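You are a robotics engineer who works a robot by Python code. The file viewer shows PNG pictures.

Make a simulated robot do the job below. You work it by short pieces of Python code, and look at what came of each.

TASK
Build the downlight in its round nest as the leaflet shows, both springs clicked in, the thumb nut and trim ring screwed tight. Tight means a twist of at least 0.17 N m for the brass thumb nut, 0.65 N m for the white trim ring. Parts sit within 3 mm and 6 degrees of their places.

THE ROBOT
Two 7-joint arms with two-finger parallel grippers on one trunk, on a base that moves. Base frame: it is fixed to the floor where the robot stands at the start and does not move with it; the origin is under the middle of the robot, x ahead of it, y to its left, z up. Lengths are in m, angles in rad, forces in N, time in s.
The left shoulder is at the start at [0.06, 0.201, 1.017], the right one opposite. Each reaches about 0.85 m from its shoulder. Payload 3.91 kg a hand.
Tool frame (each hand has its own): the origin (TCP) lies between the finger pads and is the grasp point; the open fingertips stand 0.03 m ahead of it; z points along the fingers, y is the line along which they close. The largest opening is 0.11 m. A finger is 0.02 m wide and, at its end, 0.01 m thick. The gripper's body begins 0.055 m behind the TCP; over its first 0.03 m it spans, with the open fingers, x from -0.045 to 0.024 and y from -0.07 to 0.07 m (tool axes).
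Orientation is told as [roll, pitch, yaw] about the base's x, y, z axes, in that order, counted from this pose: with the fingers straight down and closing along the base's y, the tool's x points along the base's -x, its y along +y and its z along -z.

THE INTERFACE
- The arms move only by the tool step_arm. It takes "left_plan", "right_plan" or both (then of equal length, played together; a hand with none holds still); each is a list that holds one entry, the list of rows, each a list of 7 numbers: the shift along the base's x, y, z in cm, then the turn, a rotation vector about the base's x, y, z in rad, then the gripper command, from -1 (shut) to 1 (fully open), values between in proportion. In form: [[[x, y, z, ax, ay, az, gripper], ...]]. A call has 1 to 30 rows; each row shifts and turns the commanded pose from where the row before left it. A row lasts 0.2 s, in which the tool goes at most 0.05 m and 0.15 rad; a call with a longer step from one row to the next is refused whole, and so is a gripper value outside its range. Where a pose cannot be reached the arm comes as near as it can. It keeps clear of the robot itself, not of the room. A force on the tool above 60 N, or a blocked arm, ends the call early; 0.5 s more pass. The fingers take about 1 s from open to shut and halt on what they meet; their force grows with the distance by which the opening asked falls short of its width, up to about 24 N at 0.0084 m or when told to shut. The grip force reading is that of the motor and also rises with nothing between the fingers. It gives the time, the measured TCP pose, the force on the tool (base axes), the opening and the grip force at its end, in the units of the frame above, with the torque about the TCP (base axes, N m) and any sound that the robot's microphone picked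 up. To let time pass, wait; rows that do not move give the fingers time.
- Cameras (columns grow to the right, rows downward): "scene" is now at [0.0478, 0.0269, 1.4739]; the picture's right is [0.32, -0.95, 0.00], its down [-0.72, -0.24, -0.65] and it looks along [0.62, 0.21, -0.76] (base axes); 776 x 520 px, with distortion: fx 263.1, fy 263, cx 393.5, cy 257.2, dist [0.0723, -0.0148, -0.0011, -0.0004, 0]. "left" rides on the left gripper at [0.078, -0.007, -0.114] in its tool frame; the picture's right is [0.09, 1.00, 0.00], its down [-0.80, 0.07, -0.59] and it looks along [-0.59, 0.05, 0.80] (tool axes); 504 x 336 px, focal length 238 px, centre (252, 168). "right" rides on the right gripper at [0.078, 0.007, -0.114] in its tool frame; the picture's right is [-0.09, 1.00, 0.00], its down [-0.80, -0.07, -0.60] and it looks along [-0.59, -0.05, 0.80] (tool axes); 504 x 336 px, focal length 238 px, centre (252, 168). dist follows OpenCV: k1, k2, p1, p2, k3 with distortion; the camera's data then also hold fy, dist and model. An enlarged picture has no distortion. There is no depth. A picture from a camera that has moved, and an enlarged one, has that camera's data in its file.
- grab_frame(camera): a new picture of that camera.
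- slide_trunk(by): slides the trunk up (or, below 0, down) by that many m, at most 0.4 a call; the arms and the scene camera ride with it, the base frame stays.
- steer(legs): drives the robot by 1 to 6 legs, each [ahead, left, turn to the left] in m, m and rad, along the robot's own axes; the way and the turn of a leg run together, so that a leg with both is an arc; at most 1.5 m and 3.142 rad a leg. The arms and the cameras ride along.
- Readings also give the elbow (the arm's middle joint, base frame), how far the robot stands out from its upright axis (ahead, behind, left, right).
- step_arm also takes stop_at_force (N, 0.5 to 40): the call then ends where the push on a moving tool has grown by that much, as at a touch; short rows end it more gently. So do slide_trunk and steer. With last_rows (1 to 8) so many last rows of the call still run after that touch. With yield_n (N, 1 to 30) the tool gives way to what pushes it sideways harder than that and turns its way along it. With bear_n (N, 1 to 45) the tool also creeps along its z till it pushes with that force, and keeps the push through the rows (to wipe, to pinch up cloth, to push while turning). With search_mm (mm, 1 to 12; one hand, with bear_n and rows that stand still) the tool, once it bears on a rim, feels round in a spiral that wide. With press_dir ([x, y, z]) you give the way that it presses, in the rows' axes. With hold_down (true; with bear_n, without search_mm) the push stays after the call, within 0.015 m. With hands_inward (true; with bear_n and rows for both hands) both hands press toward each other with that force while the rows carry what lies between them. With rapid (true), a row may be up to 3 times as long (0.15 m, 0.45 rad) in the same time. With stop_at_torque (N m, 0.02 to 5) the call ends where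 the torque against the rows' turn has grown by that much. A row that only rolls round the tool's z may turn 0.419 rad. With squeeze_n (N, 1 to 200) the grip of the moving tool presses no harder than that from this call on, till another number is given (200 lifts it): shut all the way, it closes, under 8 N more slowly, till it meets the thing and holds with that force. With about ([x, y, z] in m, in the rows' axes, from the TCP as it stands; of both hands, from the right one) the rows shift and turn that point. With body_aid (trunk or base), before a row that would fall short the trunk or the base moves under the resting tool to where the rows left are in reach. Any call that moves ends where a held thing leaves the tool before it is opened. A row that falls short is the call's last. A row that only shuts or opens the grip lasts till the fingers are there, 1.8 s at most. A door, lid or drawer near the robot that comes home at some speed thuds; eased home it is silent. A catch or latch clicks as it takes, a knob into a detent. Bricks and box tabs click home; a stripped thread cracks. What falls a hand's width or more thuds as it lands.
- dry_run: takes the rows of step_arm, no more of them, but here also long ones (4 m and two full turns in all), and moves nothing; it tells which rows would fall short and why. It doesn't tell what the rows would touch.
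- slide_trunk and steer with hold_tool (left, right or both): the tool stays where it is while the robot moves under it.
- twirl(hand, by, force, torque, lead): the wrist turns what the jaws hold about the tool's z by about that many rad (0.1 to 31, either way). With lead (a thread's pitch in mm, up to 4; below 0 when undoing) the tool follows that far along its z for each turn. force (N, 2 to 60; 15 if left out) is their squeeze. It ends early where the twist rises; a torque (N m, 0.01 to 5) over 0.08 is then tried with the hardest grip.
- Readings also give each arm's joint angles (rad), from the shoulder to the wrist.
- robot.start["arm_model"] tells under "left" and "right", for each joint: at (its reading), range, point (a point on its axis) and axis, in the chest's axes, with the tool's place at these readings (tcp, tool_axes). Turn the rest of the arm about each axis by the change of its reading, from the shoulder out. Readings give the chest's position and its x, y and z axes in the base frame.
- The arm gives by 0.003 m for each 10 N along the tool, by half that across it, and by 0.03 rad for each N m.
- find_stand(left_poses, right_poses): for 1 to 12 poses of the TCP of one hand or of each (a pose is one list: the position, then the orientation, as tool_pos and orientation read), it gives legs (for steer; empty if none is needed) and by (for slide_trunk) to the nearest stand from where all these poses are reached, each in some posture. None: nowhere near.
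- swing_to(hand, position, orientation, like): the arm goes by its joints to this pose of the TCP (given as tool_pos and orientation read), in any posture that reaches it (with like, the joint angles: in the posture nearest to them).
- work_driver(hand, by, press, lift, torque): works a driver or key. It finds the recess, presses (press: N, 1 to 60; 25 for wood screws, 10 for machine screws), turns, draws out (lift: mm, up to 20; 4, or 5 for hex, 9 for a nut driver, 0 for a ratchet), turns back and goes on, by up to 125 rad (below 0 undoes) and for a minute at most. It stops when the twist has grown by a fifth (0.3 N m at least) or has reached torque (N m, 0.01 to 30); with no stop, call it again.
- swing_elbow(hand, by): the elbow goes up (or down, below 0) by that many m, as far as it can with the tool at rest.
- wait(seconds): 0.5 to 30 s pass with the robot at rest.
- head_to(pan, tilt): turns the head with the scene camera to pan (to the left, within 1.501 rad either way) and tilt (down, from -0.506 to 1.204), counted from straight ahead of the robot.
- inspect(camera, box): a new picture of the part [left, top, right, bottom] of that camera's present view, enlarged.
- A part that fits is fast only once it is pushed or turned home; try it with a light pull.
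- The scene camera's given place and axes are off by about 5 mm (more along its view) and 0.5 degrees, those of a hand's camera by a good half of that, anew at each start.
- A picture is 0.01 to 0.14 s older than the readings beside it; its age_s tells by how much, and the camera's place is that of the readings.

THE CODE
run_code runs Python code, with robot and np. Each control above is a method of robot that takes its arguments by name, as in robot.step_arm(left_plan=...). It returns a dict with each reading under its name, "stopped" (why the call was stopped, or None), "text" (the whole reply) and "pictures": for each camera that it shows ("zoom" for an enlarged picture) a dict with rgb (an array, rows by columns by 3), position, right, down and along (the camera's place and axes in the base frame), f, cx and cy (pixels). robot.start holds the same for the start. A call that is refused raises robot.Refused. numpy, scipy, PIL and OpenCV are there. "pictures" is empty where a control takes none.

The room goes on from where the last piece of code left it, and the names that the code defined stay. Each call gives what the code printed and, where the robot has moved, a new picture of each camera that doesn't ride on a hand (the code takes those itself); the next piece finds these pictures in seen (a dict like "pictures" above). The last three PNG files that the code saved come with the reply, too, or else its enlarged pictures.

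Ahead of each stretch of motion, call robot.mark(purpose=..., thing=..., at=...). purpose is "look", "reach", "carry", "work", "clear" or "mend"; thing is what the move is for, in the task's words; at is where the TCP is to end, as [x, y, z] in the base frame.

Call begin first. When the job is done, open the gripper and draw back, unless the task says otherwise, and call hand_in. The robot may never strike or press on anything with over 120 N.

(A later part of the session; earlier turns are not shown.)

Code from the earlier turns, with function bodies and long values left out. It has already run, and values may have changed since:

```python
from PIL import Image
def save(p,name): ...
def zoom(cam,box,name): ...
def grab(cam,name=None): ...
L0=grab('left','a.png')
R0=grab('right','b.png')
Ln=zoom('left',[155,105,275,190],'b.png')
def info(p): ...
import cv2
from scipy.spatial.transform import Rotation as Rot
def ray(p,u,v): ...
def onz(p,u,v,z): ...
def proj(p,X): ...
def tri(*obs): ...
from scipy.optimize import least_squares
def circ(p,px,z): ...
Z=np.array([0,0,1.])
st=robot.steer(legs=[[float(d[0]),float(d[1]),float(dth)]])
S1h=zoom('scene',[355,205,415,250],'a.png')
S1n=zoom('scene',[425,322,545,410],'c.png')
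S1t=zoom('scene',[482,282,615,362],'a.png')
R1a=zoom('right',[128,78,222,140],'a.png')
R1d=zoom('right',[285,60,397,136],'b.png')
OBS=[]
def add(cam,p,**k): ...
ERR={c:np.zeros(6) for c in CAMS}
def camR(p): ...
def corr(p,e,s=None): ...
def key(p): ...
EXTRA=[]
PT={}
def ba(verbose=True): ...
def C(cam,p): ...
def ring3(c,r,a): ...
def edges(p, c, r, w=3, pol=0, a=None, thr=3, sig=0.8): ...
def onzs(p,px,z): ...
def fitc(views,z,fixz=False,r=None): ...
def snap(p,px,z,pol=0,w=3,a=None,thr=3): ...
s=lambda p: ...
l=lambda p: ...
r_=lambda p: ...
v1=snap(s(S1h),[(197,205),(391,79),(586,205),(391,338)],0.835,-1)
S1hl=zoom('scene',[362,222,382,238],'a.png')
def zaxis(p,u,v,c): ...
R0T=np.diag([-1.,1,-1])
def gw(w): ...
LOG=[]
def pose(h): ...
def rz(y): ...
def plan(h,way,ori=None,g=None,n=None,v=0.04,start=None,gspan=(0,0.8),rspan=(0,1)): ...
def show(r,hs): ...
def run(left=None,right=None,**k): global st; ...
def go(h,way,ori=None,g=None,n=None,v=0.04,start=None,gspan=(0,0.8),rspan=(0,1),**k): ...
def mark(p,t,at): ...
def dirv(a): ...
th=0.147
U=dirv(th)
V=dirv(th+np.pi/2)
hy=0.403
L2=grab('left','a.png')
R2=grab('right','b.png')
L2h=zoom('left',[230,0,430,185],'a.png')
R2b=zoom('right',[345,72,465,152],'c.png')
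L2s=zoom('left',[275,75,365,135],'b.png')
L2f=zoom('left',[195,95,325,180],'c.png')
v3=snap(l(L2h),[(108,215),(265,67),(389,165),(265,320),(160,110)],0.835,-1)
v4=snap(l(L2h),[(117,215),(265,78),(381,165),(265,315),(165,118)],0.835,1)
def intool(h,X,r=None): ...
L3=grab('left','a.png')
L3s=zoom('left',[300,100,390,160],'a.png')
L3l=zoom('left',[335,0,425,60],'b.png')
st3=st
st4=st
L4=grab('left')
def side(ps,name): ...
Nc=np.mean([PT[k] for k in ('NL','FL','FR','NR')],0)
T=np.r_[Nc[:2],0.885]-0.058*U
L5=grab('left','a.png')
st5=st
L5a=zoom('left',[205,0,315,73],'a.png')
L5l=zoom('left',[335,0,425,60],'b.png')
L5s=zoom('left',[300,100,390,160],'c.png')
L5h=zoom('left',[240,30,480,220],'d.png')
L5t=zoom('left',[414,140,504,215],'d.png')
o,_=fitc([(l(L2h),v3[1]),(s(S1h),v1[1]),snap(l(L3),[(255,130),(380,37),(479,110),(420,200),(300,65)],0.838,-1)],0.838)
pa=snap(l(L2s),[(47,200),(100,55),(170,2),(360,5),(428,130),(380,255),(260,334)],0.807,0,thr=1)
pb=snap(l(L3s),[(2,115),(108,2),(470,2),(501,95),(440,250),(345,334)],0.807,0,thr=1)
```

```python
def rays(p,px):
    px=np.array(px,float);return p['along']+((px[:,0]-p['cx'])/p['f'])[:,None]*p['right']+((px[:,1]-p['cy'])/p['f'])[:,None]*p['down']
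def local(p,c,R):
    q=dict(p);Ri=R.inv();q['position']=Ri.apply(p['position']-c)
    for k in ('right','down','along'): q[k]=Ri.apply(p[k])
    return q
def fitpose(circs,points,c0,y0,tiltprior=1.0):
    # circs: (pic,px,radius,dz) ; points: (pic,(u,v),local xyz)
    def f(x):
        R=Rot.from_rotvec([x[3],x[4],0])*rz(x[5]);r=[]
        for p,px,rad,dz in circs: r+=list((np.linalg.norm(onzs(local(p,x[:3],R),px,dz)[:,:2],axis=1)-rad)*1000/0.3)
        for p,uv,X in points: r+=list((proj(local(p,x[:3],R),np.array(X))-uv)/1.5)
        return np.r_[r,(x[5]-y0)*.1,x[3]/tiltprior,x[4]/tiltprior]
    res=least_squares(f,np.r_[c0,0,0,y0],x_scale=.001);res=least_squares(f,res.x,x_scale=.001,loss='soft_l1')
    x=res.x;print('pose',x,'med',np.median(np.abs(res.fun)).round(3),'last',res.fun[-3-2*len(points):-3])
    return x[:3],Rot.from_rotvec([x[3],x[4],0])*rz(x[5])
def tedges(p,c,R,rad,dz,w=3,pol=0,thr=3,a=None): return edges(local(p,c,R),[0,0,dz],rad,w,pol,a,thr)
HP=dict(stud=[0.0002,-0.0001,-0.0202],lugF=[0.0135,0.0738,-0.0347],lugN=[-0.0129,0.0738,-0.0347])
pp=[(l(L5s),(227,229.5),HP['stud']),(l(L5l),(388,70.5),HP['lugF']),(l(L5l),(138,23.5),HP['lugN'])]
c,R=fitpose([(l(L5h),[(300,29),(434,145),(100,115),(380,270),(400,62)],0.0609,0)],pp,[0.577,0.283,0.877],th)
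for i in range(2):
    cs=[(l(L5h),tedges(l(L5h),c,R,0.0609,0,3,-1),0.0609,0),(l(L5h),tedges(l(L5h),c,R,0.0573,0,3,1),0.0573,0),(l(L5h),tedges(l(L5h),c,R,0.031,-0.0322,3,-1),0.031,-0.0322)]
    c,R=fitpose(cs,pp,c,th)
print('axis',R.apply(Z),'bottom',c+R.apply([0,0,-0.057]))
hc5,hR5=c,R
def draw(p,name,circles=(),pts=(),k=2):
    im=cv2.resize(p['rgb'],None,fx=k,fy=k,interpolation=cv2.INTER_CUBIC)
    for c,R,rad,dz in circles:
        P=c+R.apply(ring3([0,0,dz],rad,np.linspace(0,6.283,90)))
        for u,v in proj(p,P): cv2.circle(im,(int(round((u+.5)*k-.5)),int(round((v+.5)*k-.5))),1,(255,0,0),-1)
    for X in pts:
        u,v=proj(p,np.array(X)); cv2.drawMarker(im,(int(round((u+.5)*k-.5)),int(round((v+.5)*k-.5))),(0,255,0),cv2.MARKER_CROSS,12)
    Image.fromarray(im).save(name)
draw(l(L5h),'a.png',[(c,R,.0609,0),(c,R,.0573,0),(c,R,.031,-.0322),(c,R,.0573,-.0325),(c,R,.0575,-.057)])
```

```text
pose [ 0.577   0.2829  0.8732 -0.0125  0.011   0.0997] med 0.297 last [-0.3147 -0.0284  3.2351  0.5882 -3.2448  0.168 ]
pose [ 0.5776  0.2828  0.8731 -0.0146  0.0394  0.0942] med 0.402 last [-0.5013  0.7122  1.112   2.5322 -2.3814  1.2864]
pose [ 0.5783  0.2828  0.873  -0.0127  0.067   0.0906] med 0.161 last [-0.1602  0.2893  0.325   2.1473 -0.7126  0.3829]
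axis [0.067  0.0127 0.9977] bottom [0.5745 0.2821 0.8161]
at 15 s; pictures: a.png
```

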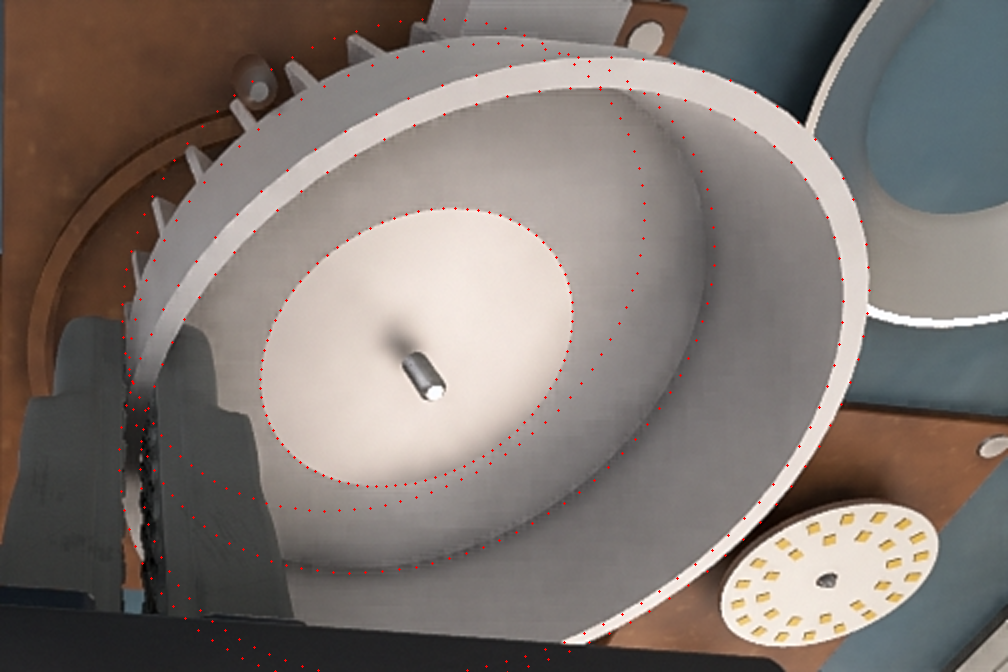

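```python
def hfit(p,pp,c,R,n=4,w=3):
    for i in range(n):
        cs=[(p,tedges(p,c,R,0.0609,0,w,-1),0.0609,0),(p,tedges(p,c,R,0.0573,0,w,1),0.0573,0),(p,tedges(p,c,R,0.031,-0.0322,w,0),0.031,-0.0322)]
        c,R=fitpose([x for x in cs if len(x[1])],pp,c,R.as_euler('zyx')[0])
    return c,R
c,R=hfit(l(L5h),pp,c,R);hc5,hR5=c,R
def toolfor(h,c,R,c1,R1,r=None):
    r=r or st
    p,o=np.array(r[h+'_tool_pos']),Rot.from_euler('xyz',r[h+'_orientation']);D=R1*R.inv()
    return c1+D.apply(p-c),D*o
Nc=np.mean([PT[k] for k in ('NL','FL','FR','NR')],0)
T,O=toolfor('left',c,R,np.r_[Nc[:2],0.7893+0.057+0.013],rz(th))
print(Nc,T,O.as_euler('xyz'))
assert np.linalg.norm(T-[0.505,0.245,0.866])<0.006
go('left',[[T[0]+0.002,T[1]+0.003,0.879],T],O,v=0.012,rspan=(0,0.7))
L6=grab('left','c.png');st6=st
L6a=zoom('left',[270,0,380,73],'d.png');L6l=zoom('left',[335,0,425,60],'d.png');L6s=zoom('left',[300,100,390,160],'d.png');L6h=zoom('left',[240,30,480,220],'d.png')
S6=zoom('scene',[425,322,545,410],'b.png');side([L6a,L6l],'a.png');side([L6,L6s],'c.png')
```

```text
pose [ 0.5783  0.2828  0.8729 -0.0096  0.0701  0.0911] med 0.201 last [-0.4667 -0.2221  0.4087  1.0982 -0.7359 -0.5781]
pose [ 0.5783  0.2828  0.8729 -0.0091  0.0699  0.0914] med 0.247 last [-0.4307 -0.3374  0.4527  0.9493 -0.7522 -0.6583]
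pose [ 0.5783  0.2828  0.8729 -0.0083  0.07    0.0918] med 0.257 last [-0.4675 -0.3909  0.5534  0.6848 -0.7763 -0.8714]
pose [ 0.5783  0.2828  0.8729 -0.0082  0.0703  0.0917] med 0.271 last [-0.4985 -0.3737  0.5643  0.6487 -0.7728 -0.9153]
[0.5628 0.2521 0.7899] [0.5041 0.2399 0.8659] [ 0.0577 -0.0017 -1.3618]
t 16.3 stopped: None
  left pos [0.5049 0.2405 0.8666] ori [ 0.061  0.001 -1.364] F [-0.2, 0.2, -0.6] M [-0.01, 0.06, -0.01] w 0.0035 gf 24.4
  > left joints allow a turn about the tool's z of: [3.316, -4.014]
at 16 s; pictures: scene, b.png, a.png, c.png
```

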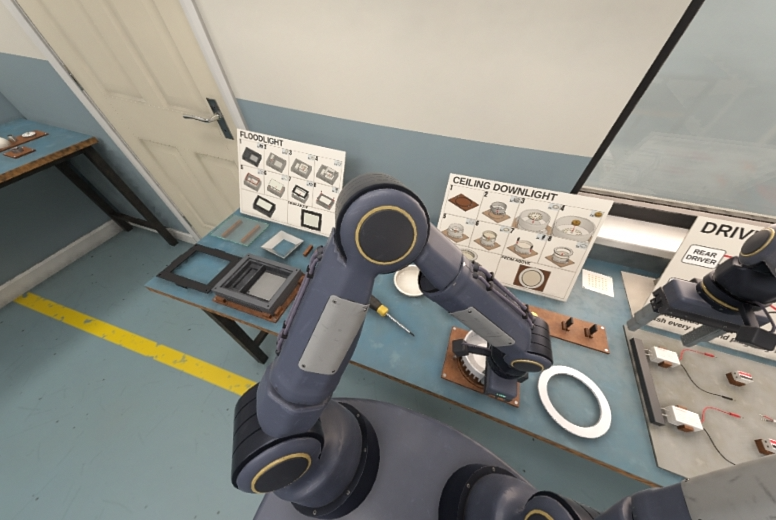

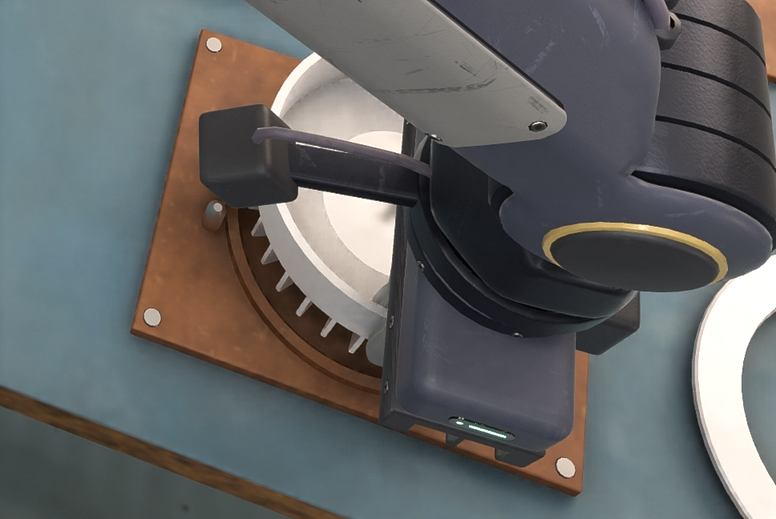

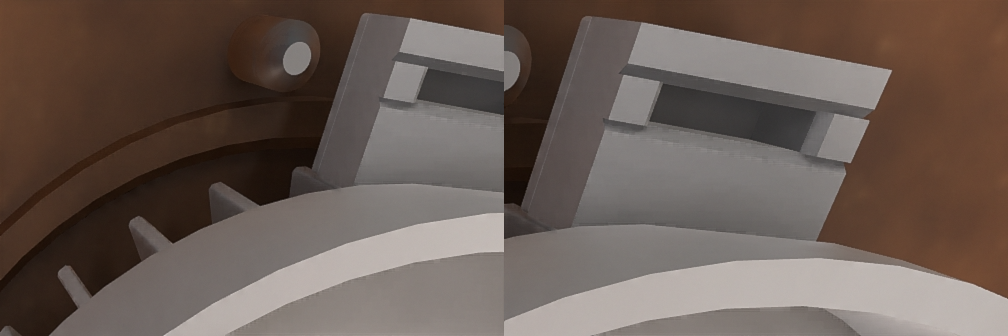

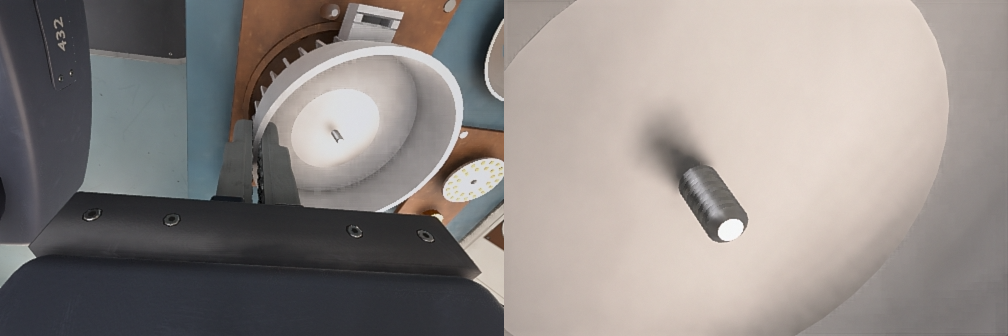

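```python
def carry(p_old,p_new,c,R):
    D=Rot.from_matrix(camR(p_new)@camR(p_old).T)
    return p_new['position']+D.apply(c-p_old['position']),D*R
add('left',L6a,pLN=(297,58)); add('scene',S6,NL=(152,317),FL=(213.5,45),NR=(565.5,467),pLN=(218,207.5))
print('pin seen',onz(l(L6a),297,58,PT['pLN'][2]),PT['pLN'])
c,R=carry(l(L5h),l(L6h),hc5,hR5);print(c,R.as_euler('xyz'))
print('lug',c+R.apply(HP['lugN']),c+R.apply(HP['lugF']))
print('u of lug centre rel pins',((c+R.apply([0.0003,0.068,-0.047]))-(PT['pLN']+PT['pLF'])/2)@U,((c+R.apply([0.0003,-0.068,-0.047]))-(PT['pRN']+PT['pRF'])/2)@U)
draw(s(S6),'a.png',[(c,R,.0609,0),(c,R,.0573,0),(c,R,.031,-.0322),(c,R,.0575,-.057)],[PT[k] for k in ('NL','FL','NR','pLN')],k=1)
info(S6);info(S1n)
```

```text
pin seen [0.5341 0.3171 0.8076] [0.5353 0.3168 0.8076]
[0.5616 0.2524 0.8605] [ 0.0044 -0.0037  0.1465]
lug [0.5381 0.3236 0.8261] [0.5642 0.3275 0.8262]
u of lug centre rel pins -0.0004463849656044637 -0.00050644162443693
{'position': [0.2399, 0.3409, 1.4742], 'right': [0.4765, -0.8792, -0.0017], 'down': [-0.6674, -0.3605, -0.6516], 'along': [0.5723, 0.3116, -0.7585], 'f': 1582.9, 'cx': -150.1, 'cy': -381.8, 'age_s': 0.118} (519, 776, 3)
{'position': [0.2393, 0.3441, 1.4739], 'right': [0.4767, -0.8791, 0.0003], 'down': [-0.6671, -0.3619, -0.6512], 'along': [0.5726, 0.3102, -0.7589], 'f': 1582.9, 'cx': -150.1, 'cy': -381.8, 'age_s': 0.105} (519, 776, 3)
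at 16 s; pictures: a.png
```

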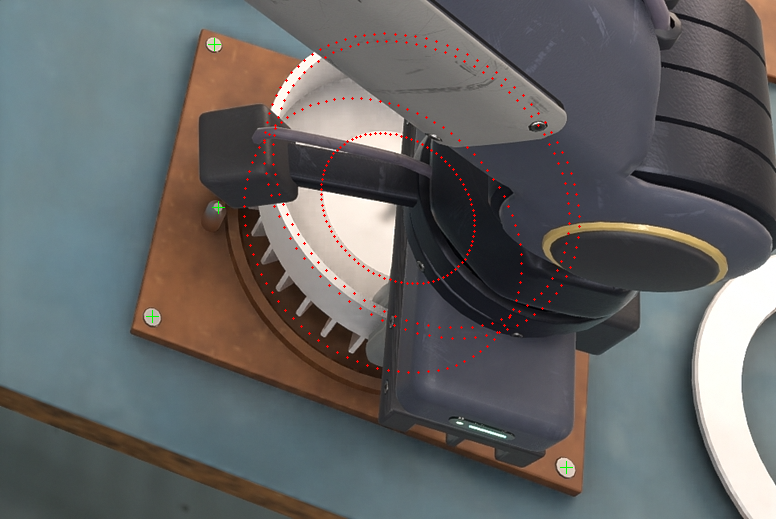

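```python
rows=[[-0.02,-0.0,-0.3,0,0,0,-1]]+[[0,0,-0.3,0,0,0,-1]]*3+[[0,0,-0.12,0,0,0,-1]]*7
run(left=rows,stop_at_force=5)
L7=grab('left','c.png');L7a=zoom('left',[300,0,440,93],'d.png');L7l=zoom('left',[335,0,425,60],'d.png');L7s=zoom('left',[300,100,390,160],'d.png');L7h=zoom('left',[240,30,480,220],'d.png')
S7=zoom('scene',[425,322,545,410],'b.png');side([L7a,L7l],'a.png');side([L7,L7s],'c.png')
c,R=carry(l(L5h),l(L7h),hc5,hR5);print(c,R.as_euler('xyz'))
```

```text
t 18.5 stopped: stopped in row 9 (left hand): the force on the tool changed by as much as was asked; the commanded pose now lies on the row's line, as far along as the tool got
  left pos [0.5044 0.2406 0.853 ] ori [ 0.057 -0.003 -1.361] F [-1.3, -1.2, -0.8] M [-0.05, 0.12, -0.02] w 0.0035 gf 24.3
  > left joints allow a turn about the tool's z of: [3.316, -4.189]
  > stopped in row 9 (left hand): the force on the tool changed by as much as was asked; the commanded pose now lies on the row's line, as far along as the tool got
[0.5632 0.2526 0.8453] [0.0013 0.0014 0.1501]
at 18 s; pictures: scene, b.png, a.png, c.png
```

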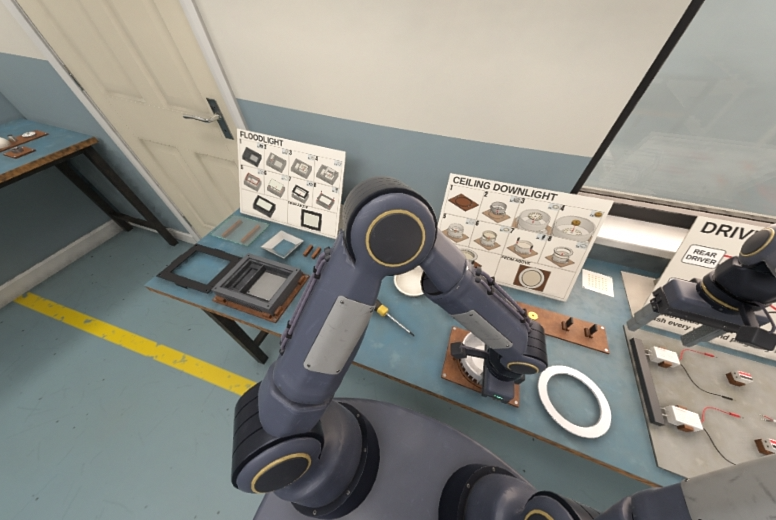

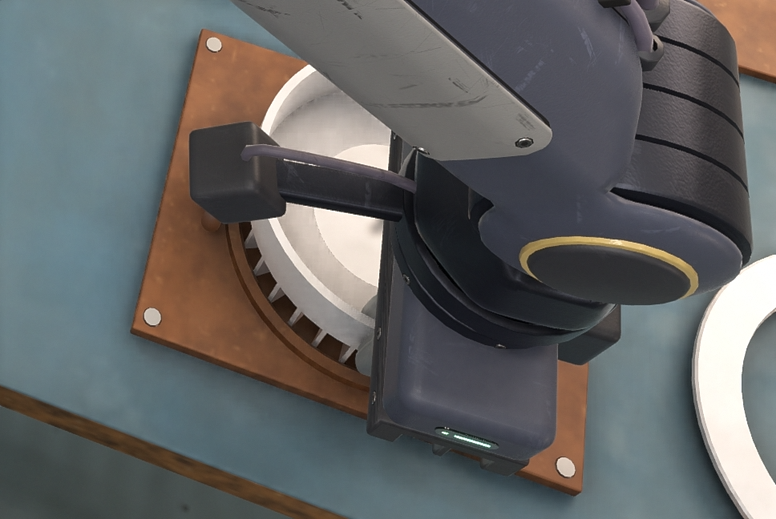

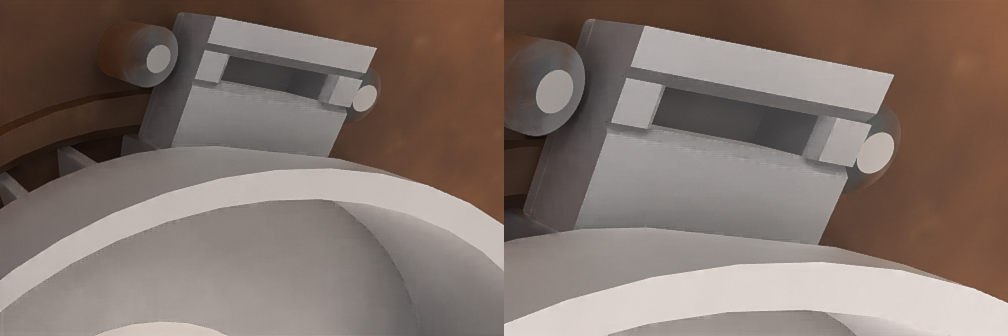

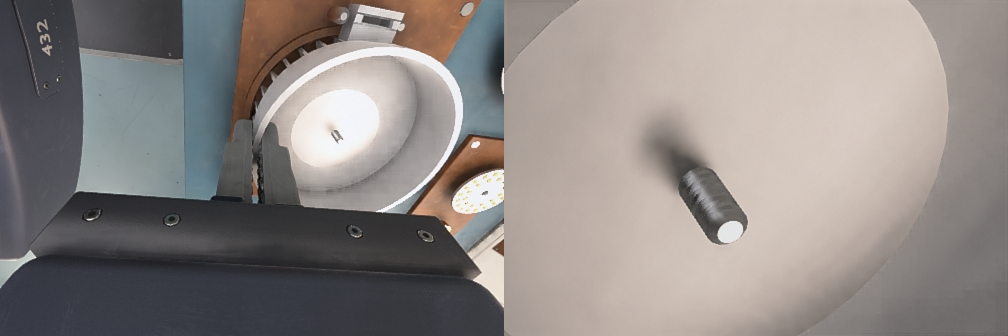

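```python
mark('clear','downlight housing',[0.66,0.52,0.99])
run(left=[[0,0,0,0,0,0,gw(0.026)]]);st8=st
L8a=zoom('left',[300,0,440,93],'d.png');L8l=zoom('left',[330,0,420,60],'d.png');L8s=zoom('left',[300,100,390,160],'d.png');L8h=zoom('left',[240,30,480,220],'d.png');L8f=zoom('left',[210,95,300,155],'d.png')
R8f1=zoom('right',[150,100,240,160],'d.png');R8f2=zoom('right',[275,90,365,150],'d.png')
side([L8l,L8s],'a.png');side([L8f,L8h],'b.png');side([R8f1,R8f2],'c.png');print(st['right_gripper_width'])
print(robot.grab_frame(camera='right')['text'])
```

```text
t 19.2 stopped: None
  left pos [0.5056 0.2417 0.8516] ori [ 0.063  0.001 -1.362] F [0.4, -0.5, -0.9] M [0.01, 0.03, 0.01] w 0.0255 gf 0.1
  > left_mean force: [-1.11, -0.37, 0.19]
  > right_mean force: [-0.2, 0.02, 0.5]
  > left joints allow a turn about the tool's z of: [3.316, -4.189]
0.0761
taken
at 19 s; pictures: scene, a.png, b.png, c.png
```

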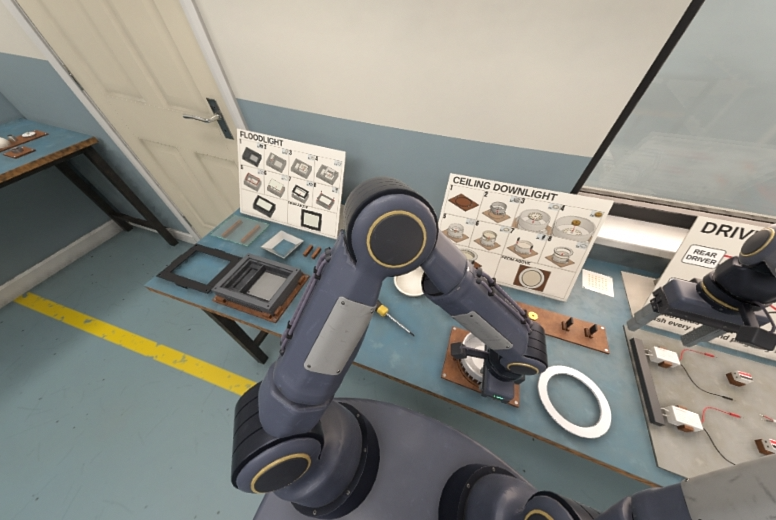

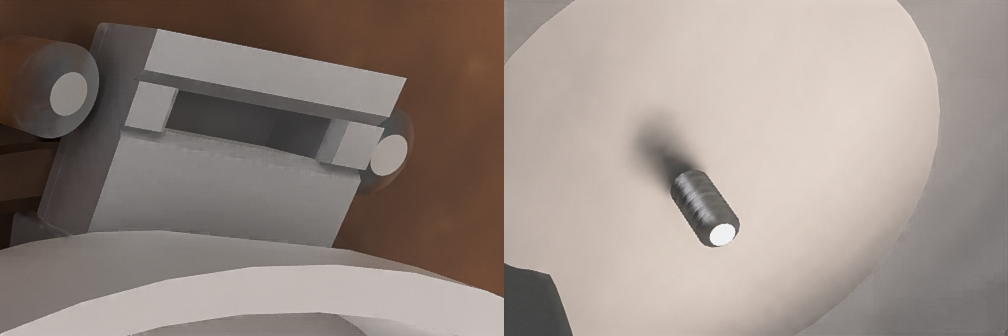

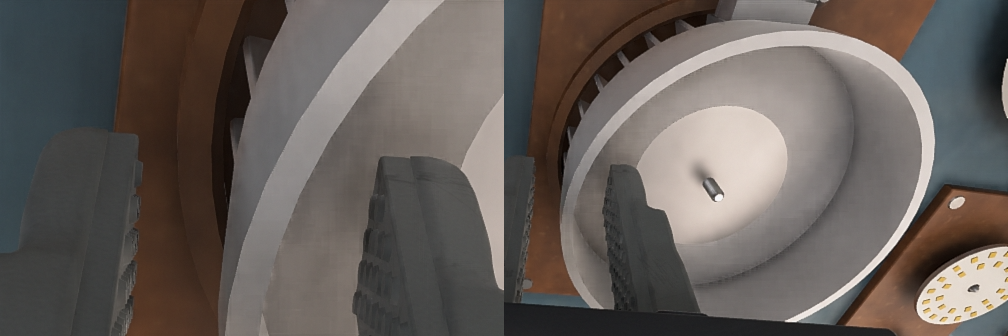

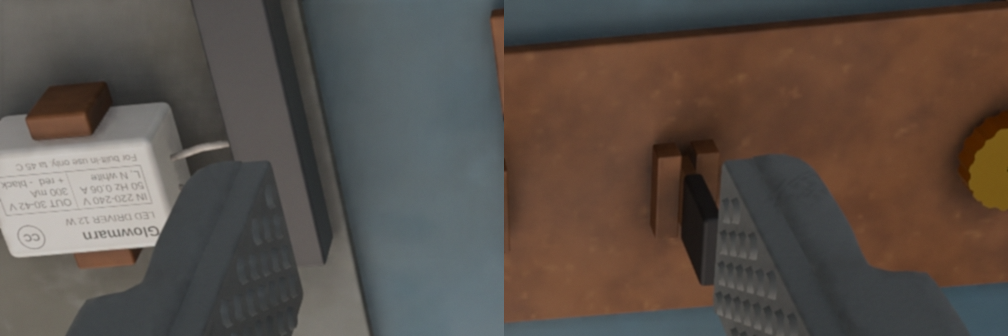

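```python
def camintool(h,r,p):
    Rt=Rot.from_euler('xyz',r[h+'_orientation']).as_matrix()@R0T
    return Rt.T@(p['position']-r[h+'_tool_pos']),Rt.T@camR(p)
My=np.diag([1,-1.,1]);Mx=np.diag([-1.,1,1])
PAIRS=[('left',robot.start,L0),('left',LOG[0],L2),('left',st3,L3),('left',st4,L4),('left',st5,L5),('left',st6,L6),('left',LOG[-2],L7),('left',st8,L8a),('right',robot.start,R0),('right',LOG[0],R2),('right',st8,R8f1)]
ts=[];Rs=[]
for h,r,p in PAIRS:
    t,M=camintool(h,r,p)
    if h=='right': t=My@t;M=My@M@Mx
    ts.append(t);Rs.append(M);print(h,t,Rot.from_matrix(M).as_rotvec())
tm=np.mean(ts,0);Rm=Rot.from_matrix(Rs).mean().as_matrix();print(tm,Rm.T)
CIT={'left':(tm,Rm),'right':(My@tm,My@Rm@Mx)}
def toolpic(h,p):
    q=dict(p);q['position']=CIT[h][0];q['right'],q['down'],q['along']=CIT[h][1].T;return q
def campose(h,p):
    Rt=camR(p)@CIT[h][1].T
    return p['position']-Rt@CIT[h][0],Rot.from_matrix(Rt@R0T)
TIPS=[('left',L2f,122,93,-0.0359),('left',L2f,353,115,0.0359),('left',L8f,138,135,-0.0255),('left',L8f,380,157.5,0.0255),('left',Ln,58.5,33,-0.1099),
('right',R8f1,270,162,-0.0761),('right',R8f2,218,161,0.0761),('right',R1a,245,286,-0.1097),('right',R1d,249,250,0.1097)]
for h,p,u,v,w in TIPS: print(h,w/2,onz(corr(toolpic(h,p),ERR[h]),u,v,0.03))
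```

```text
left [ 0.0779 -0.006  -0.1138] [-0.5148 -0.472   1.4285]
left [ 0.0767 -0.007  -0.115 ] [-0.5139 -0.4716  1.4276]
left [ 0.0773 -0.0076 -0.1139] [-0.5126 -0.4709  1.4284]
left [ 0.0781 -0.0063 -0.1137] [-0.5137 -0.47    1.4289]
left [ 0.0786 -0.0049 -0.1139] [-0.5151 -0.4723  1.429 ]
left [ 0.0785 -0.0073 -0.1144] [-0.5146 -0.47    1.4281]
left [ 0.0779 -0.0051 -0.1131] [-0.5127 -0.4698  1.4275]
left [ 0.0778 -0.0077 -0.1129] [-0.5156 -0.4691  1.4258]
right [ 0.0788 -0.0067 -0.114 ] [-0.5156 -0.4697  1.4304]
right [ 0.0779 -0.0064 -0.1131] [-0.5147 -0.4717  1.4275]
right [ 0.0787 -0.0061 -0.1123] [-0.5164 -0.468   1.4283]
[ 0.078  -0.0065 -0.1136] [[ 0.0883  0.9961 -0.0003]
 [-0.8009  0.0708 -0.5946]
 [-0.5923  0.0528  0.804 ]]
left -0.01795 [ 0.009  -0.0193  0.03  ]
left 0.01795 [0.0086 0.0187 0.03  ]
left -0.01275 [ 0.0088 -0.0141  0.03  ]
left 0.01275 [0.0086 0.0134 0.03  ]
left -0.05495 [ 0.0087 -0.0567  0.03  ]
right -0.03805 [ 0.0085 -0.0396  0.03  ]
right 0.03805 [0.0087 0.0387 0.03  ]
right -0.05485 [ 0.0085 -0.0567  0.03  ]
right 0.05485 [0.0086 0.056  0.03  ]
at 19 s; pictures: none, as the robot has not moved
```

```python
def tipres(E,P):
    X=np.array([onz(corr(toolpic(h,p),E[h]),u,v,0.03) for h,p,u,v,w in TIPS]);w=np.array([t[4] for t in TIPS])
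    d=np.abs(X[:,1])-np.abs(w)/2
    return np.r_[(X[:,0]-X[:,0].mean())/0.0003,(d-d.mean())/0.0002]
EXTRA[:]=[tipres]
add('left',L8l,pLN=(68.5,93),pLF=(389,155.5)); add('left',L8h,tNL=(453.5,202.5))
ba()
pp=[(l(L8s),(218.5,235),HP['stud']),(l(L8l),(406,78.5),HP['lugF']),(l(L8l),(158,30),HP['lugN'])]
c,R=fitpose([(l(L8h),[(300,31),(431,145),(98,115),(378,270)],0.0609,0)],pp,[0.5628,0.252,0.845],th,0.003)
c,R=hfit(l(L8h),pp,c,R,2)
vl=[snap(s(S1t),[(105,163),(155,120),(232,186),(182,228)],0.8,-1),snap(r_(R1a),[(203,172),(275,107),(375,200),(305,266)],0.8,-1),snap(r_(R2b),[(198,215),(320,109),(381,160),(255,268)],0.8,-1),snap(l(L5t),[(134,270),(330,146),(409,195),(215,326),(220,175)],0.8,-1)]
print('led',fitc(vl,0.8))
LED,_=fitc(vl,0.8)
print('led bottom edge',[fitc([(l(L5t),[(325,139),(250,153),(190,186),(145,230),(129,265)])],z,True,r=LED[3])[0] for z in (LED[2]-0.0015,LED[2]-0.002,LED[2]-0.003)])
print('hole',fitc([(l(L5t),[(254,245),(270,233),(281,238),(262,251)])],LED[2],True))
print('peg top',zaxis(l(L5t),275,249,LED))
vn=[(r_(R1a),[(68,186),(100,159),(142,200),(112,227)]),(r_(R2b),[(52,208),(96,167),(127,192),(84,233)]),(s(S1t),[(281,214),(303,197),(338,229),(316,246)])]
print('nut',fitc(vn,0.8))
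```

```text
cost 77.80923456809147 dof 132 max 2.273523666647814
scene [ 0.0048  0.0085 -0.003  -0.0001  0.0007 -0.0043] [0.0015 0.0011 0.001  0.001  0.0013 0.0008]
left [-0.0028 -0.001  -0.0037 -0.0021 -0.0012  0.0075] [0.0014 0.0009 0.001  0.0002 0.0005 0.0006]
right [ 0.0025 -0.0003  0.0053 -0.0027 -0.0004 -0.0022] [0.0016 0.0009 0.0009 0.0002 0.0006 0.0005]
FL [0.6145 0.344  0.7883] [0.0003 0.0003 0.0007]
FR [0.6388 0.1797 0.7883] [0.0004 0.0003 0.0007]
NL [0.4861 0.325  0.7882] [0.0003 0.0003 0.0007]
NR [0.5104 0.1608 0.7882] [0.0004 0.0003 0.0007]
lugF0 [0.843  0.7783 0.8011] [0.0005 0.0005 0.001 ]
lugN0 [0.8188 0.768  0.8015] [0.0004 0.0004 0.0009]
nut [0.7552 0.1642 0.7968] [0.0005 0.0003 0.0008]
pLF [0.5696 0.3221 0.806 ] [0.0003 0.0003 0.0007]
pLN [0.5349 0.317  0.8059] [0.0003 0.0003 0.0007]
pRF [0.5896 0.1876 0.8059] [0.0004 0.0003 0.0007]
pRN [0.5546 0.1825 0.806 ] [0.0004 0.0003 0.0007]
stud0 [0.8595 0.7048 0.8159] [0.0004 0.0004 0.0008]
tFL [0.7738 0.2764 0.7863] [0.0005 0.0003 0.0007]
tFR [ 0.8155 -0.0063  0.7863] [0.0006 0.0004 0.0007]
tNL [0.7086 0.2668 0.7863] [0.0004 0.0003 0.0007]
tNR [ 0.7502 -0.0159  0.7863] [0.0005 0.0004 0.0007]
pose [ 0.5624  0.2528  0.8438 -0.0011 -0.0036  0.1459] med 0.8 last [-0.0365  1.0027  1.1433  0.5363 -1.2723 -0.7997]
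pose [ 0.5628  0.2528  0.8429 -0.0004 -0.0033  0.1443] med 0.212 last [-0.1772 -0.931   0.4684  1.259  -0.8282 -0.2223]
pose [ 0.5628  0.2528  0.8429  0.0003 -0.0031  0.1446] med 0.247 last [-0.2155 -0.9623  0.5263  1.0749 -0.8626 -0.3609]
led (array([0.7475, 0.2291, 0.8   , 0.0291]), 0.084)
led bottom edge [array([0.7475, 0.2296, 0.7985, 0.0291]), array([0.748 , 0.2293, 0.798 , 0.0291]), array([0.7491, 0.2288, 0.797 , 0.0291])]
hole (array([0.7476, 0.2289, 0.8   , 0.0029]), 0.05)
peg top [0.7475 0.2291 0.8026]
nut (array([0.7553, 0.1643, 0.7967, 0.0126]), 0.083)
at 19 s; pictures: none, as the robot has not moved
```

```python
HC=np.array([0.5627,0.2527,0.8434])
TL=np.array([LED[0],LED[1],0.856])
pl=plan('left',[[0.505,0.243,0.895],[0.55,0.34,0.95],[0.66,0.52,0.97]],th-np.pi/2,v=0.036,rspan=(0.15,1))
pr=plan('right',[[0.735,0.16,0.915],TL],th,gw(0.072),n=len(pl))
mark('reach','LED board',[LED[0],LED[1],0.8265])
run(left=pl,right=pr)
R9=grab('right');R9a=zoom('right',[180,55,320,148],'d.png');side([R9,R9a],'a.png');print(TL,campose('right',R9)[0],campose('right',R9)[1].as_euler('xyz'))
S9=zoom('scene',[435,322,555,410],'b.png');L9=grab('left','c.png')
```

```text
t 23.6 stopped: None
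  left pos [0.6606 0.5201 0.9705] ori [-0.001 -0.009 -1.422] F [0.2, 0.9, -0.1] M [-0.02, 0.01, -0.01] w 0.0255 gf 0.1
  right pos [0.7479 0.2268 0.8551] ori [-0.001 -0.003  0.147] F [0.4, 0.2, -0.1] M [-0.01, 0.04, 0.01] w 0.0731 gf 0.0
  > left joints allow a turn about the tool's z of: [2.269, -5.236]
  > right joints allow a turn about the tool's z of: [3.665, -3.665]
[0.7475 0.2291 0.856 ] [0.7493 0.226  0.8562] [-0.0016 -0.0019  0.1466]
at 24 s; pictures: scene, a.png, b.png, c.png
```

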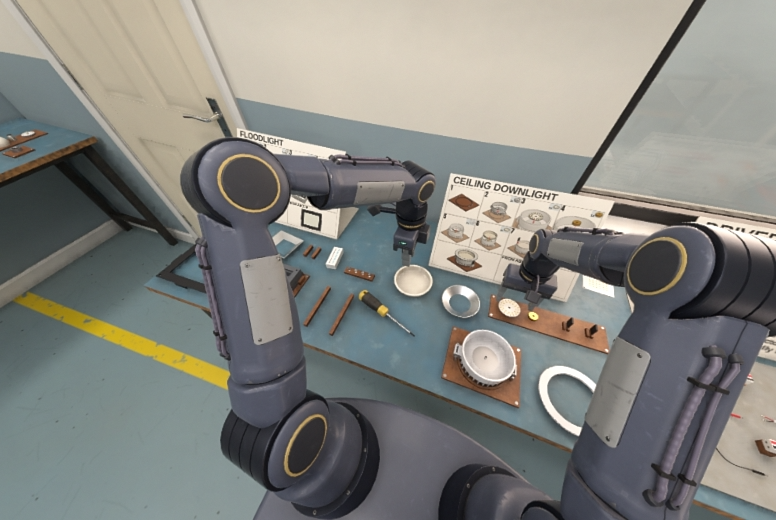

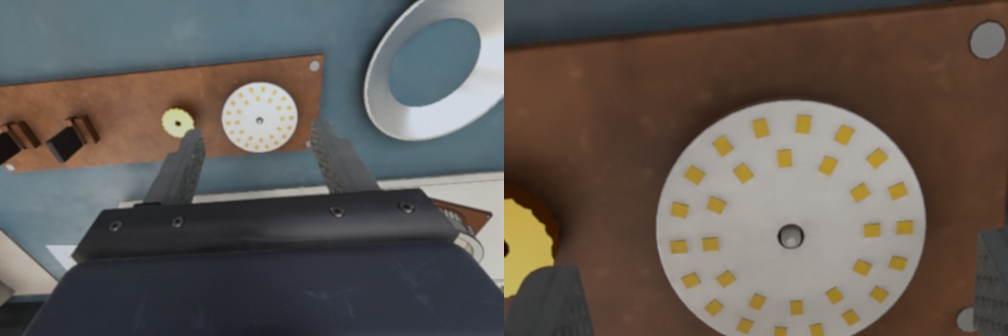

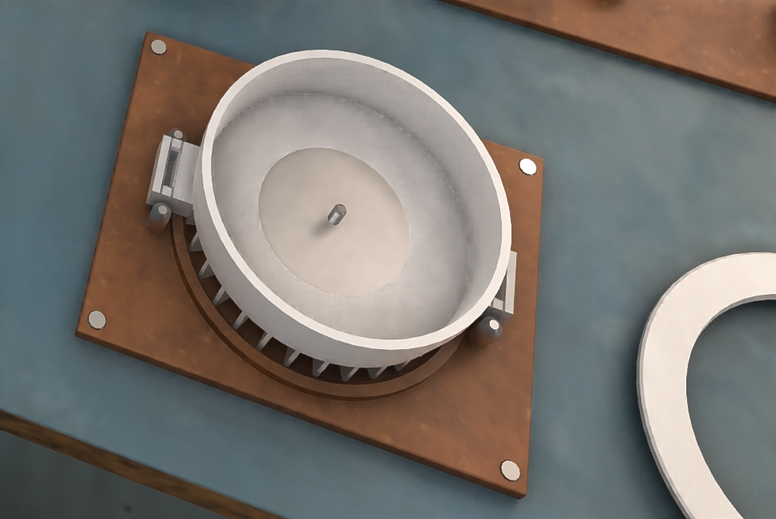

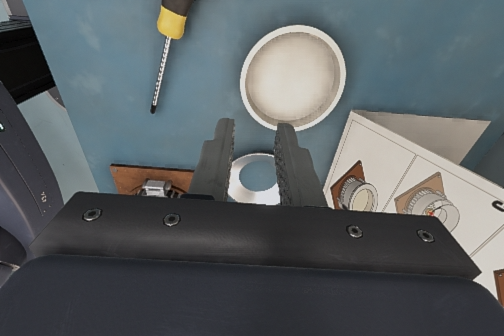

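```python
def pose(h): return campose(h,grab(h))
add('right',R9a,tNL=(484,39.5)); add('scene',S9,NL=(97,319.5),FL=(158.5,47),FR=(528,166.5),NR=(510.5,470.5),pLN=(163,210),pRN=(494.5,325))
v=snap(r_(R9a),[(152,228),(285,100),(422,225),(215,330),(370,322)],0.8,-1)
o,_=fitc([v],0.8,r=0.0291);print(o,fitc([v],0.8,True))
assert np.linalg.norm(o[:3]-LED[:3])<0.003
T=np.array([o[0],o[1],0.8262])
go('right',[T],th,gw(0.068),v=0.012)
R10=grab('right');R10a=zoom('right',[178,80,328,186],'d.png');side([R10,R10a],'a.png');print(T,pose('right')[0],pose('right')[1].as_euler('xyz'))
def tp(h,p): return corr(toolpic(h,p),ERR[h])
def track(p,c,r,pol,n=3,w=6,a=None,fixz=False,thr=3):
    for i in range(n):
        e=edges(p,c,r,w if i==0 else 3,pol,a,thr);x,m=fitc([(p,e)],c[2],fixz,r=r);c=x[:3]
    return c,m,len(e)
print('led in tool',track(tp('right',R10a),[0,0,0.0265],0.0291,-1,w=10))
S10=zoom('scene',[490,285,550,325],'b.png')
```

```text
[0.7494 0.2287 0.8    0.0291] (array([0.7494, 0.2287, 0.8   , 0.0291]), 0.004)
t 25.0 stopped: None
  right pos [0.7463 0.229  0.8269] ori [-0.003 -0.001  0.147] F [0.1, 0.0, -0.1] M [0.0, 0.01, -0.01] w 0.0673 gf 0.0
  > right joints allow a turn about the tool's z of: [3.665, -3.665]
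[0.7494 0.2287 0.8262] [0.7469 0.229  0.826 ] [-0.0018  0.      0.1465]
led in tool (array([-0.0015, -0.0002,  0.0268]), 0.053, 120)
at 25 s; pictures: scene, d.png, a.png, b.png
```

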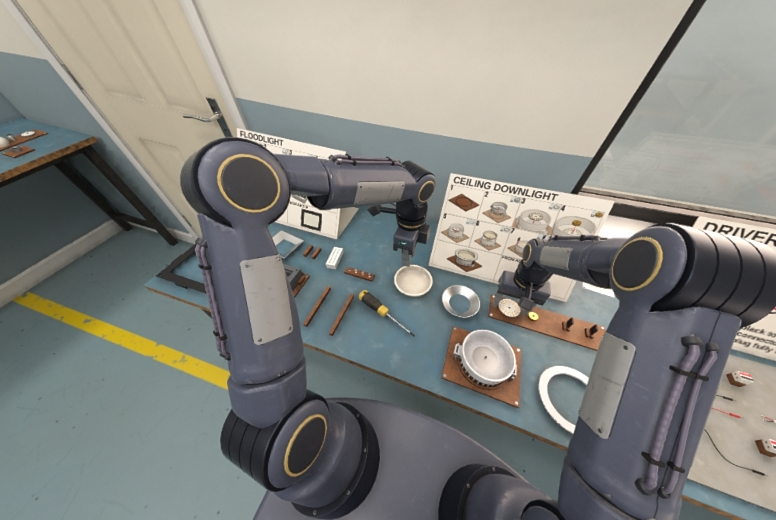

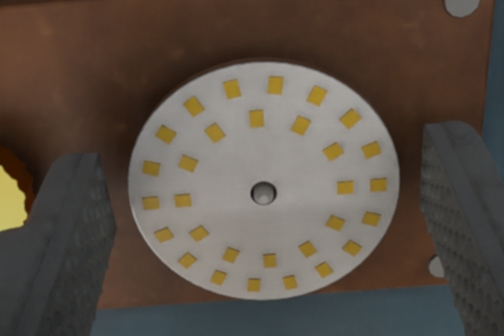

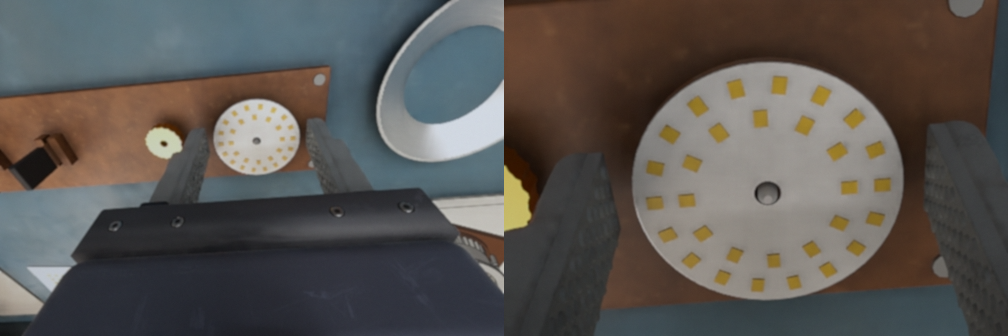

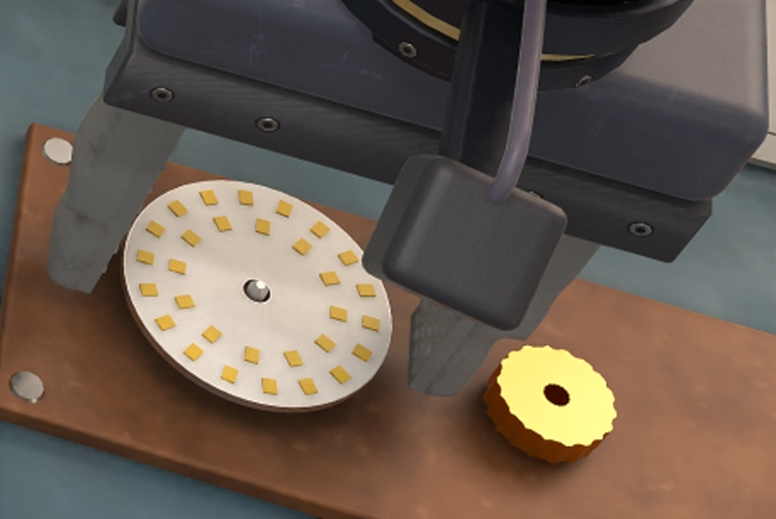

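```python
def pose(h):
    p,o=campose(h,grab(h)); o2=Rot.from_euler('xyz',st[h+'_orientation'])
    return (p+st[h+'_tool_pos'])/2,Rot.concatenate([o,o2]).mean()
run(right=[[0,0,0,0,0,0,-1]],squeeze_n=10)
R11a=zoom('right',[178,80,328,186],'a.png')
print('led in tool',track(tp('right',R11a),[-0.0015,0,0.0268],0.0291,-1,w=8))
```

```text
t 26.0 stopped: None
  right pos [0.7476 0.23   0.8278] ori [-0.003  0.002  0.146] F [0.3, 1.0, 1.1] M [0.03, 0.01, -0.01] w 0.0557 gf 9.8
  > left_mean force: [-0.02, 0.13, -0.18]
  > right_mean force: [0.13, 0.11, 0.17]
  > right joints allow a turn about the tool's z of: [3.665, -3.665]
led in tool (array([-0.0017, -0.0001,  0.0272]), 0.051, 109)
at 26 s; pictures: scene, a.png
```

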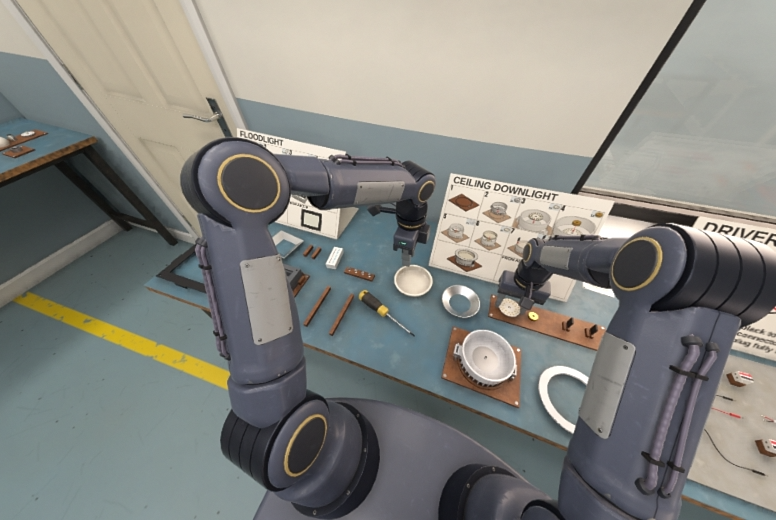

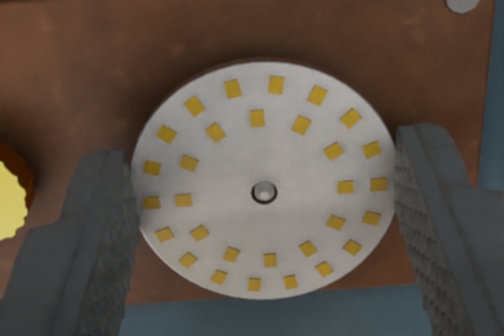

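```python
p0,o0=pose('right')
T=np.r_[HC[:2],0.860]-0.0017*U
mark('carry','LED board',[T[0],T[1],0.8415])
rows=[[0,0,0.3,0,0,0,-1],[0,0,0.7,0,0,0,-1]]+plan('right',[p0+[-0.006,0,0.04],[0.67,0.24,0.898],[T[0]+0.012,T[1]-0.001,0.893],[T[0],T[1],0.875],T],th,v=0.03,start=(p0+[0,0,0.01],o0))
run(right=rows)
R12=grab('right');R12a=zoom('right',[178,80,328,186],'d.png');R12h=zoom('right',[115,20,395,200],'d.png');side([R12,R12a],'a.png')
cl,_,_=track(tp('right',R12a),[-0.0017,0,0.0272],0.0291,-1,w=8);print('led in tool',cl)
ch=intool('right',HC);print(ch,track(tp('right',R12h),ch,0.0609,-1,w=6))
S12=zoom('scene',[435,322,555,410],'b.png');save(R12h,'c.png')
```

```text
t 29.3 stopped: None
  right pos [0.5618 0.2522 0.8582] ori [-0.003  0.003  0.146] F [0.4, -0.4, 0.1] M [0.05, -0.01, -0.04] w 0.0557 gf 9.1
  > right joints allow a turn about the tool's z of: [3.665, -4.189]
led in tool [-0.0019 -0.0001  0.0274]
[-0.001   0.0004  0.0148] (array([-0.0023,  0.0006,  0.0151]), 0.07, 65)
at 29 s; pictures: scene, a.png, b.png, c.png
```

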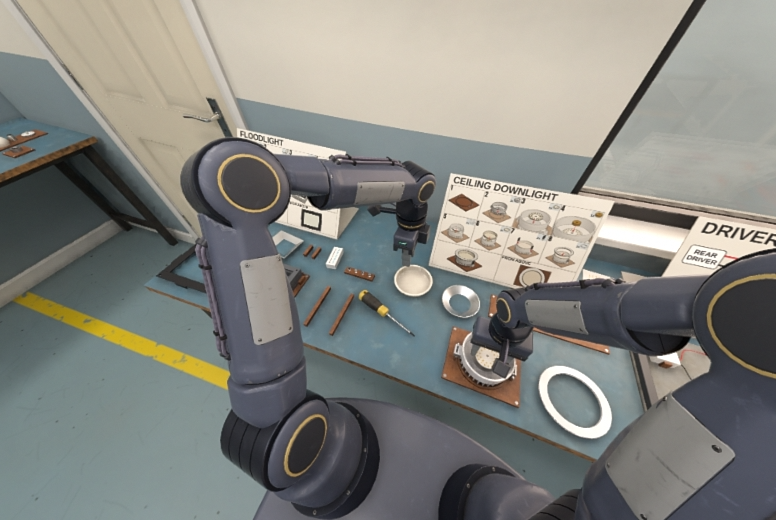

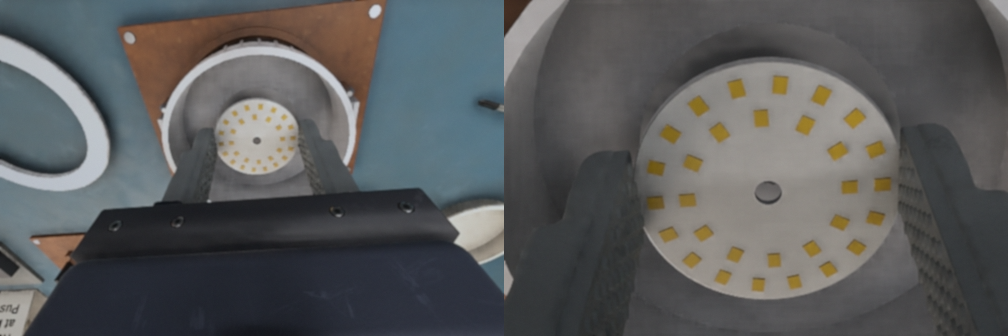

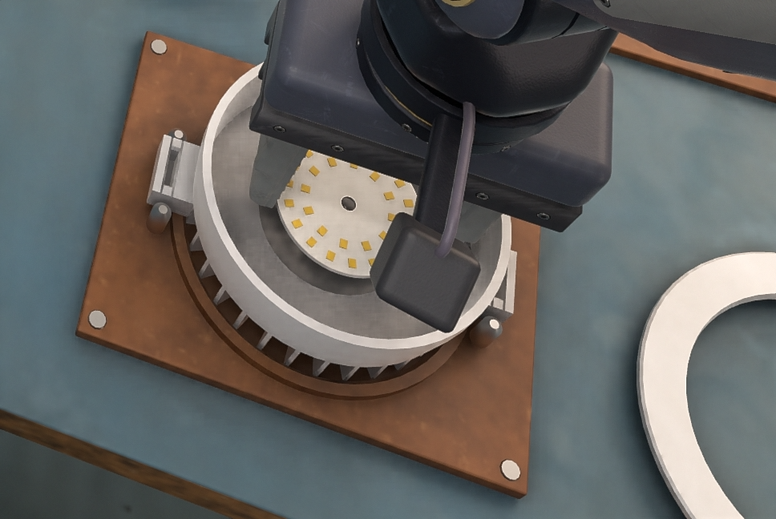

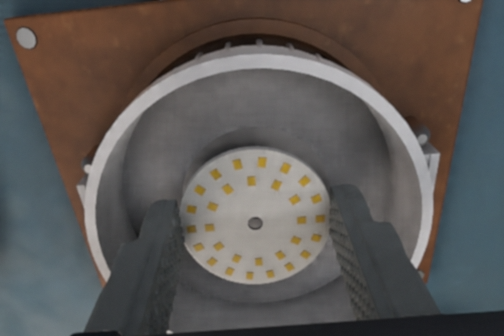

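```python
d=(0.0004*U+0.0007*V)*100
run(right=[[d[0]*.6,d[1]*.6,-0.2,0,0,0,-1],[d[0]*.4,d[1]*.4,-0.2,0,0,0,-1],[0,0,-0.1,0,0,0,-1],[0,0,-0.1,0,0,0,-1]],stop_at_force=3)
def chk():
    global R13a,R13h
    R13a=zoom('right',[178,80,328,186],'d.png');R13h=zoom('right',[115,20,395,200],'d.png');z1=zoom('right',[227,120,287,160],'d.png');side([R13h,z1],'a.png')
    print('led in tool',track(tp('right',R13a),cl,0.0291,-1,w=8))
    ch=intool('right',HC);print(ch,track(tp('right',R13h),ch,0.0609,-1,w=6),track(tp('right',R13h),ch,0.0573,1,w=6))
    zoom('scene',[465,342,510,374],'b.png')
chk()
```

```text
t 30.6 stopped: None
  right pos [0.5602 0.253  0.8527] ori [-0.003  0.003  0.146] F [0.1, 0.6, -0.1] M [0.01, 0.01, 0.01] w 0.0557 gf 9.7
  > right joints allow a turn about the tool's z of: [3.665, -4.189]
led in tool (array([-0.0018, -0.0001,  0.0273]), 0.059, 102)
[-0.0025 -0.0006  0.0093] (array([-0.0023, -0.0006,  0.0093]), 0.07, 64) (array([-0.0025, -0.0006,  0.0097]), 0.009, 68)
at 31 s; pictures: scene, d.png, a.png, b.png
```

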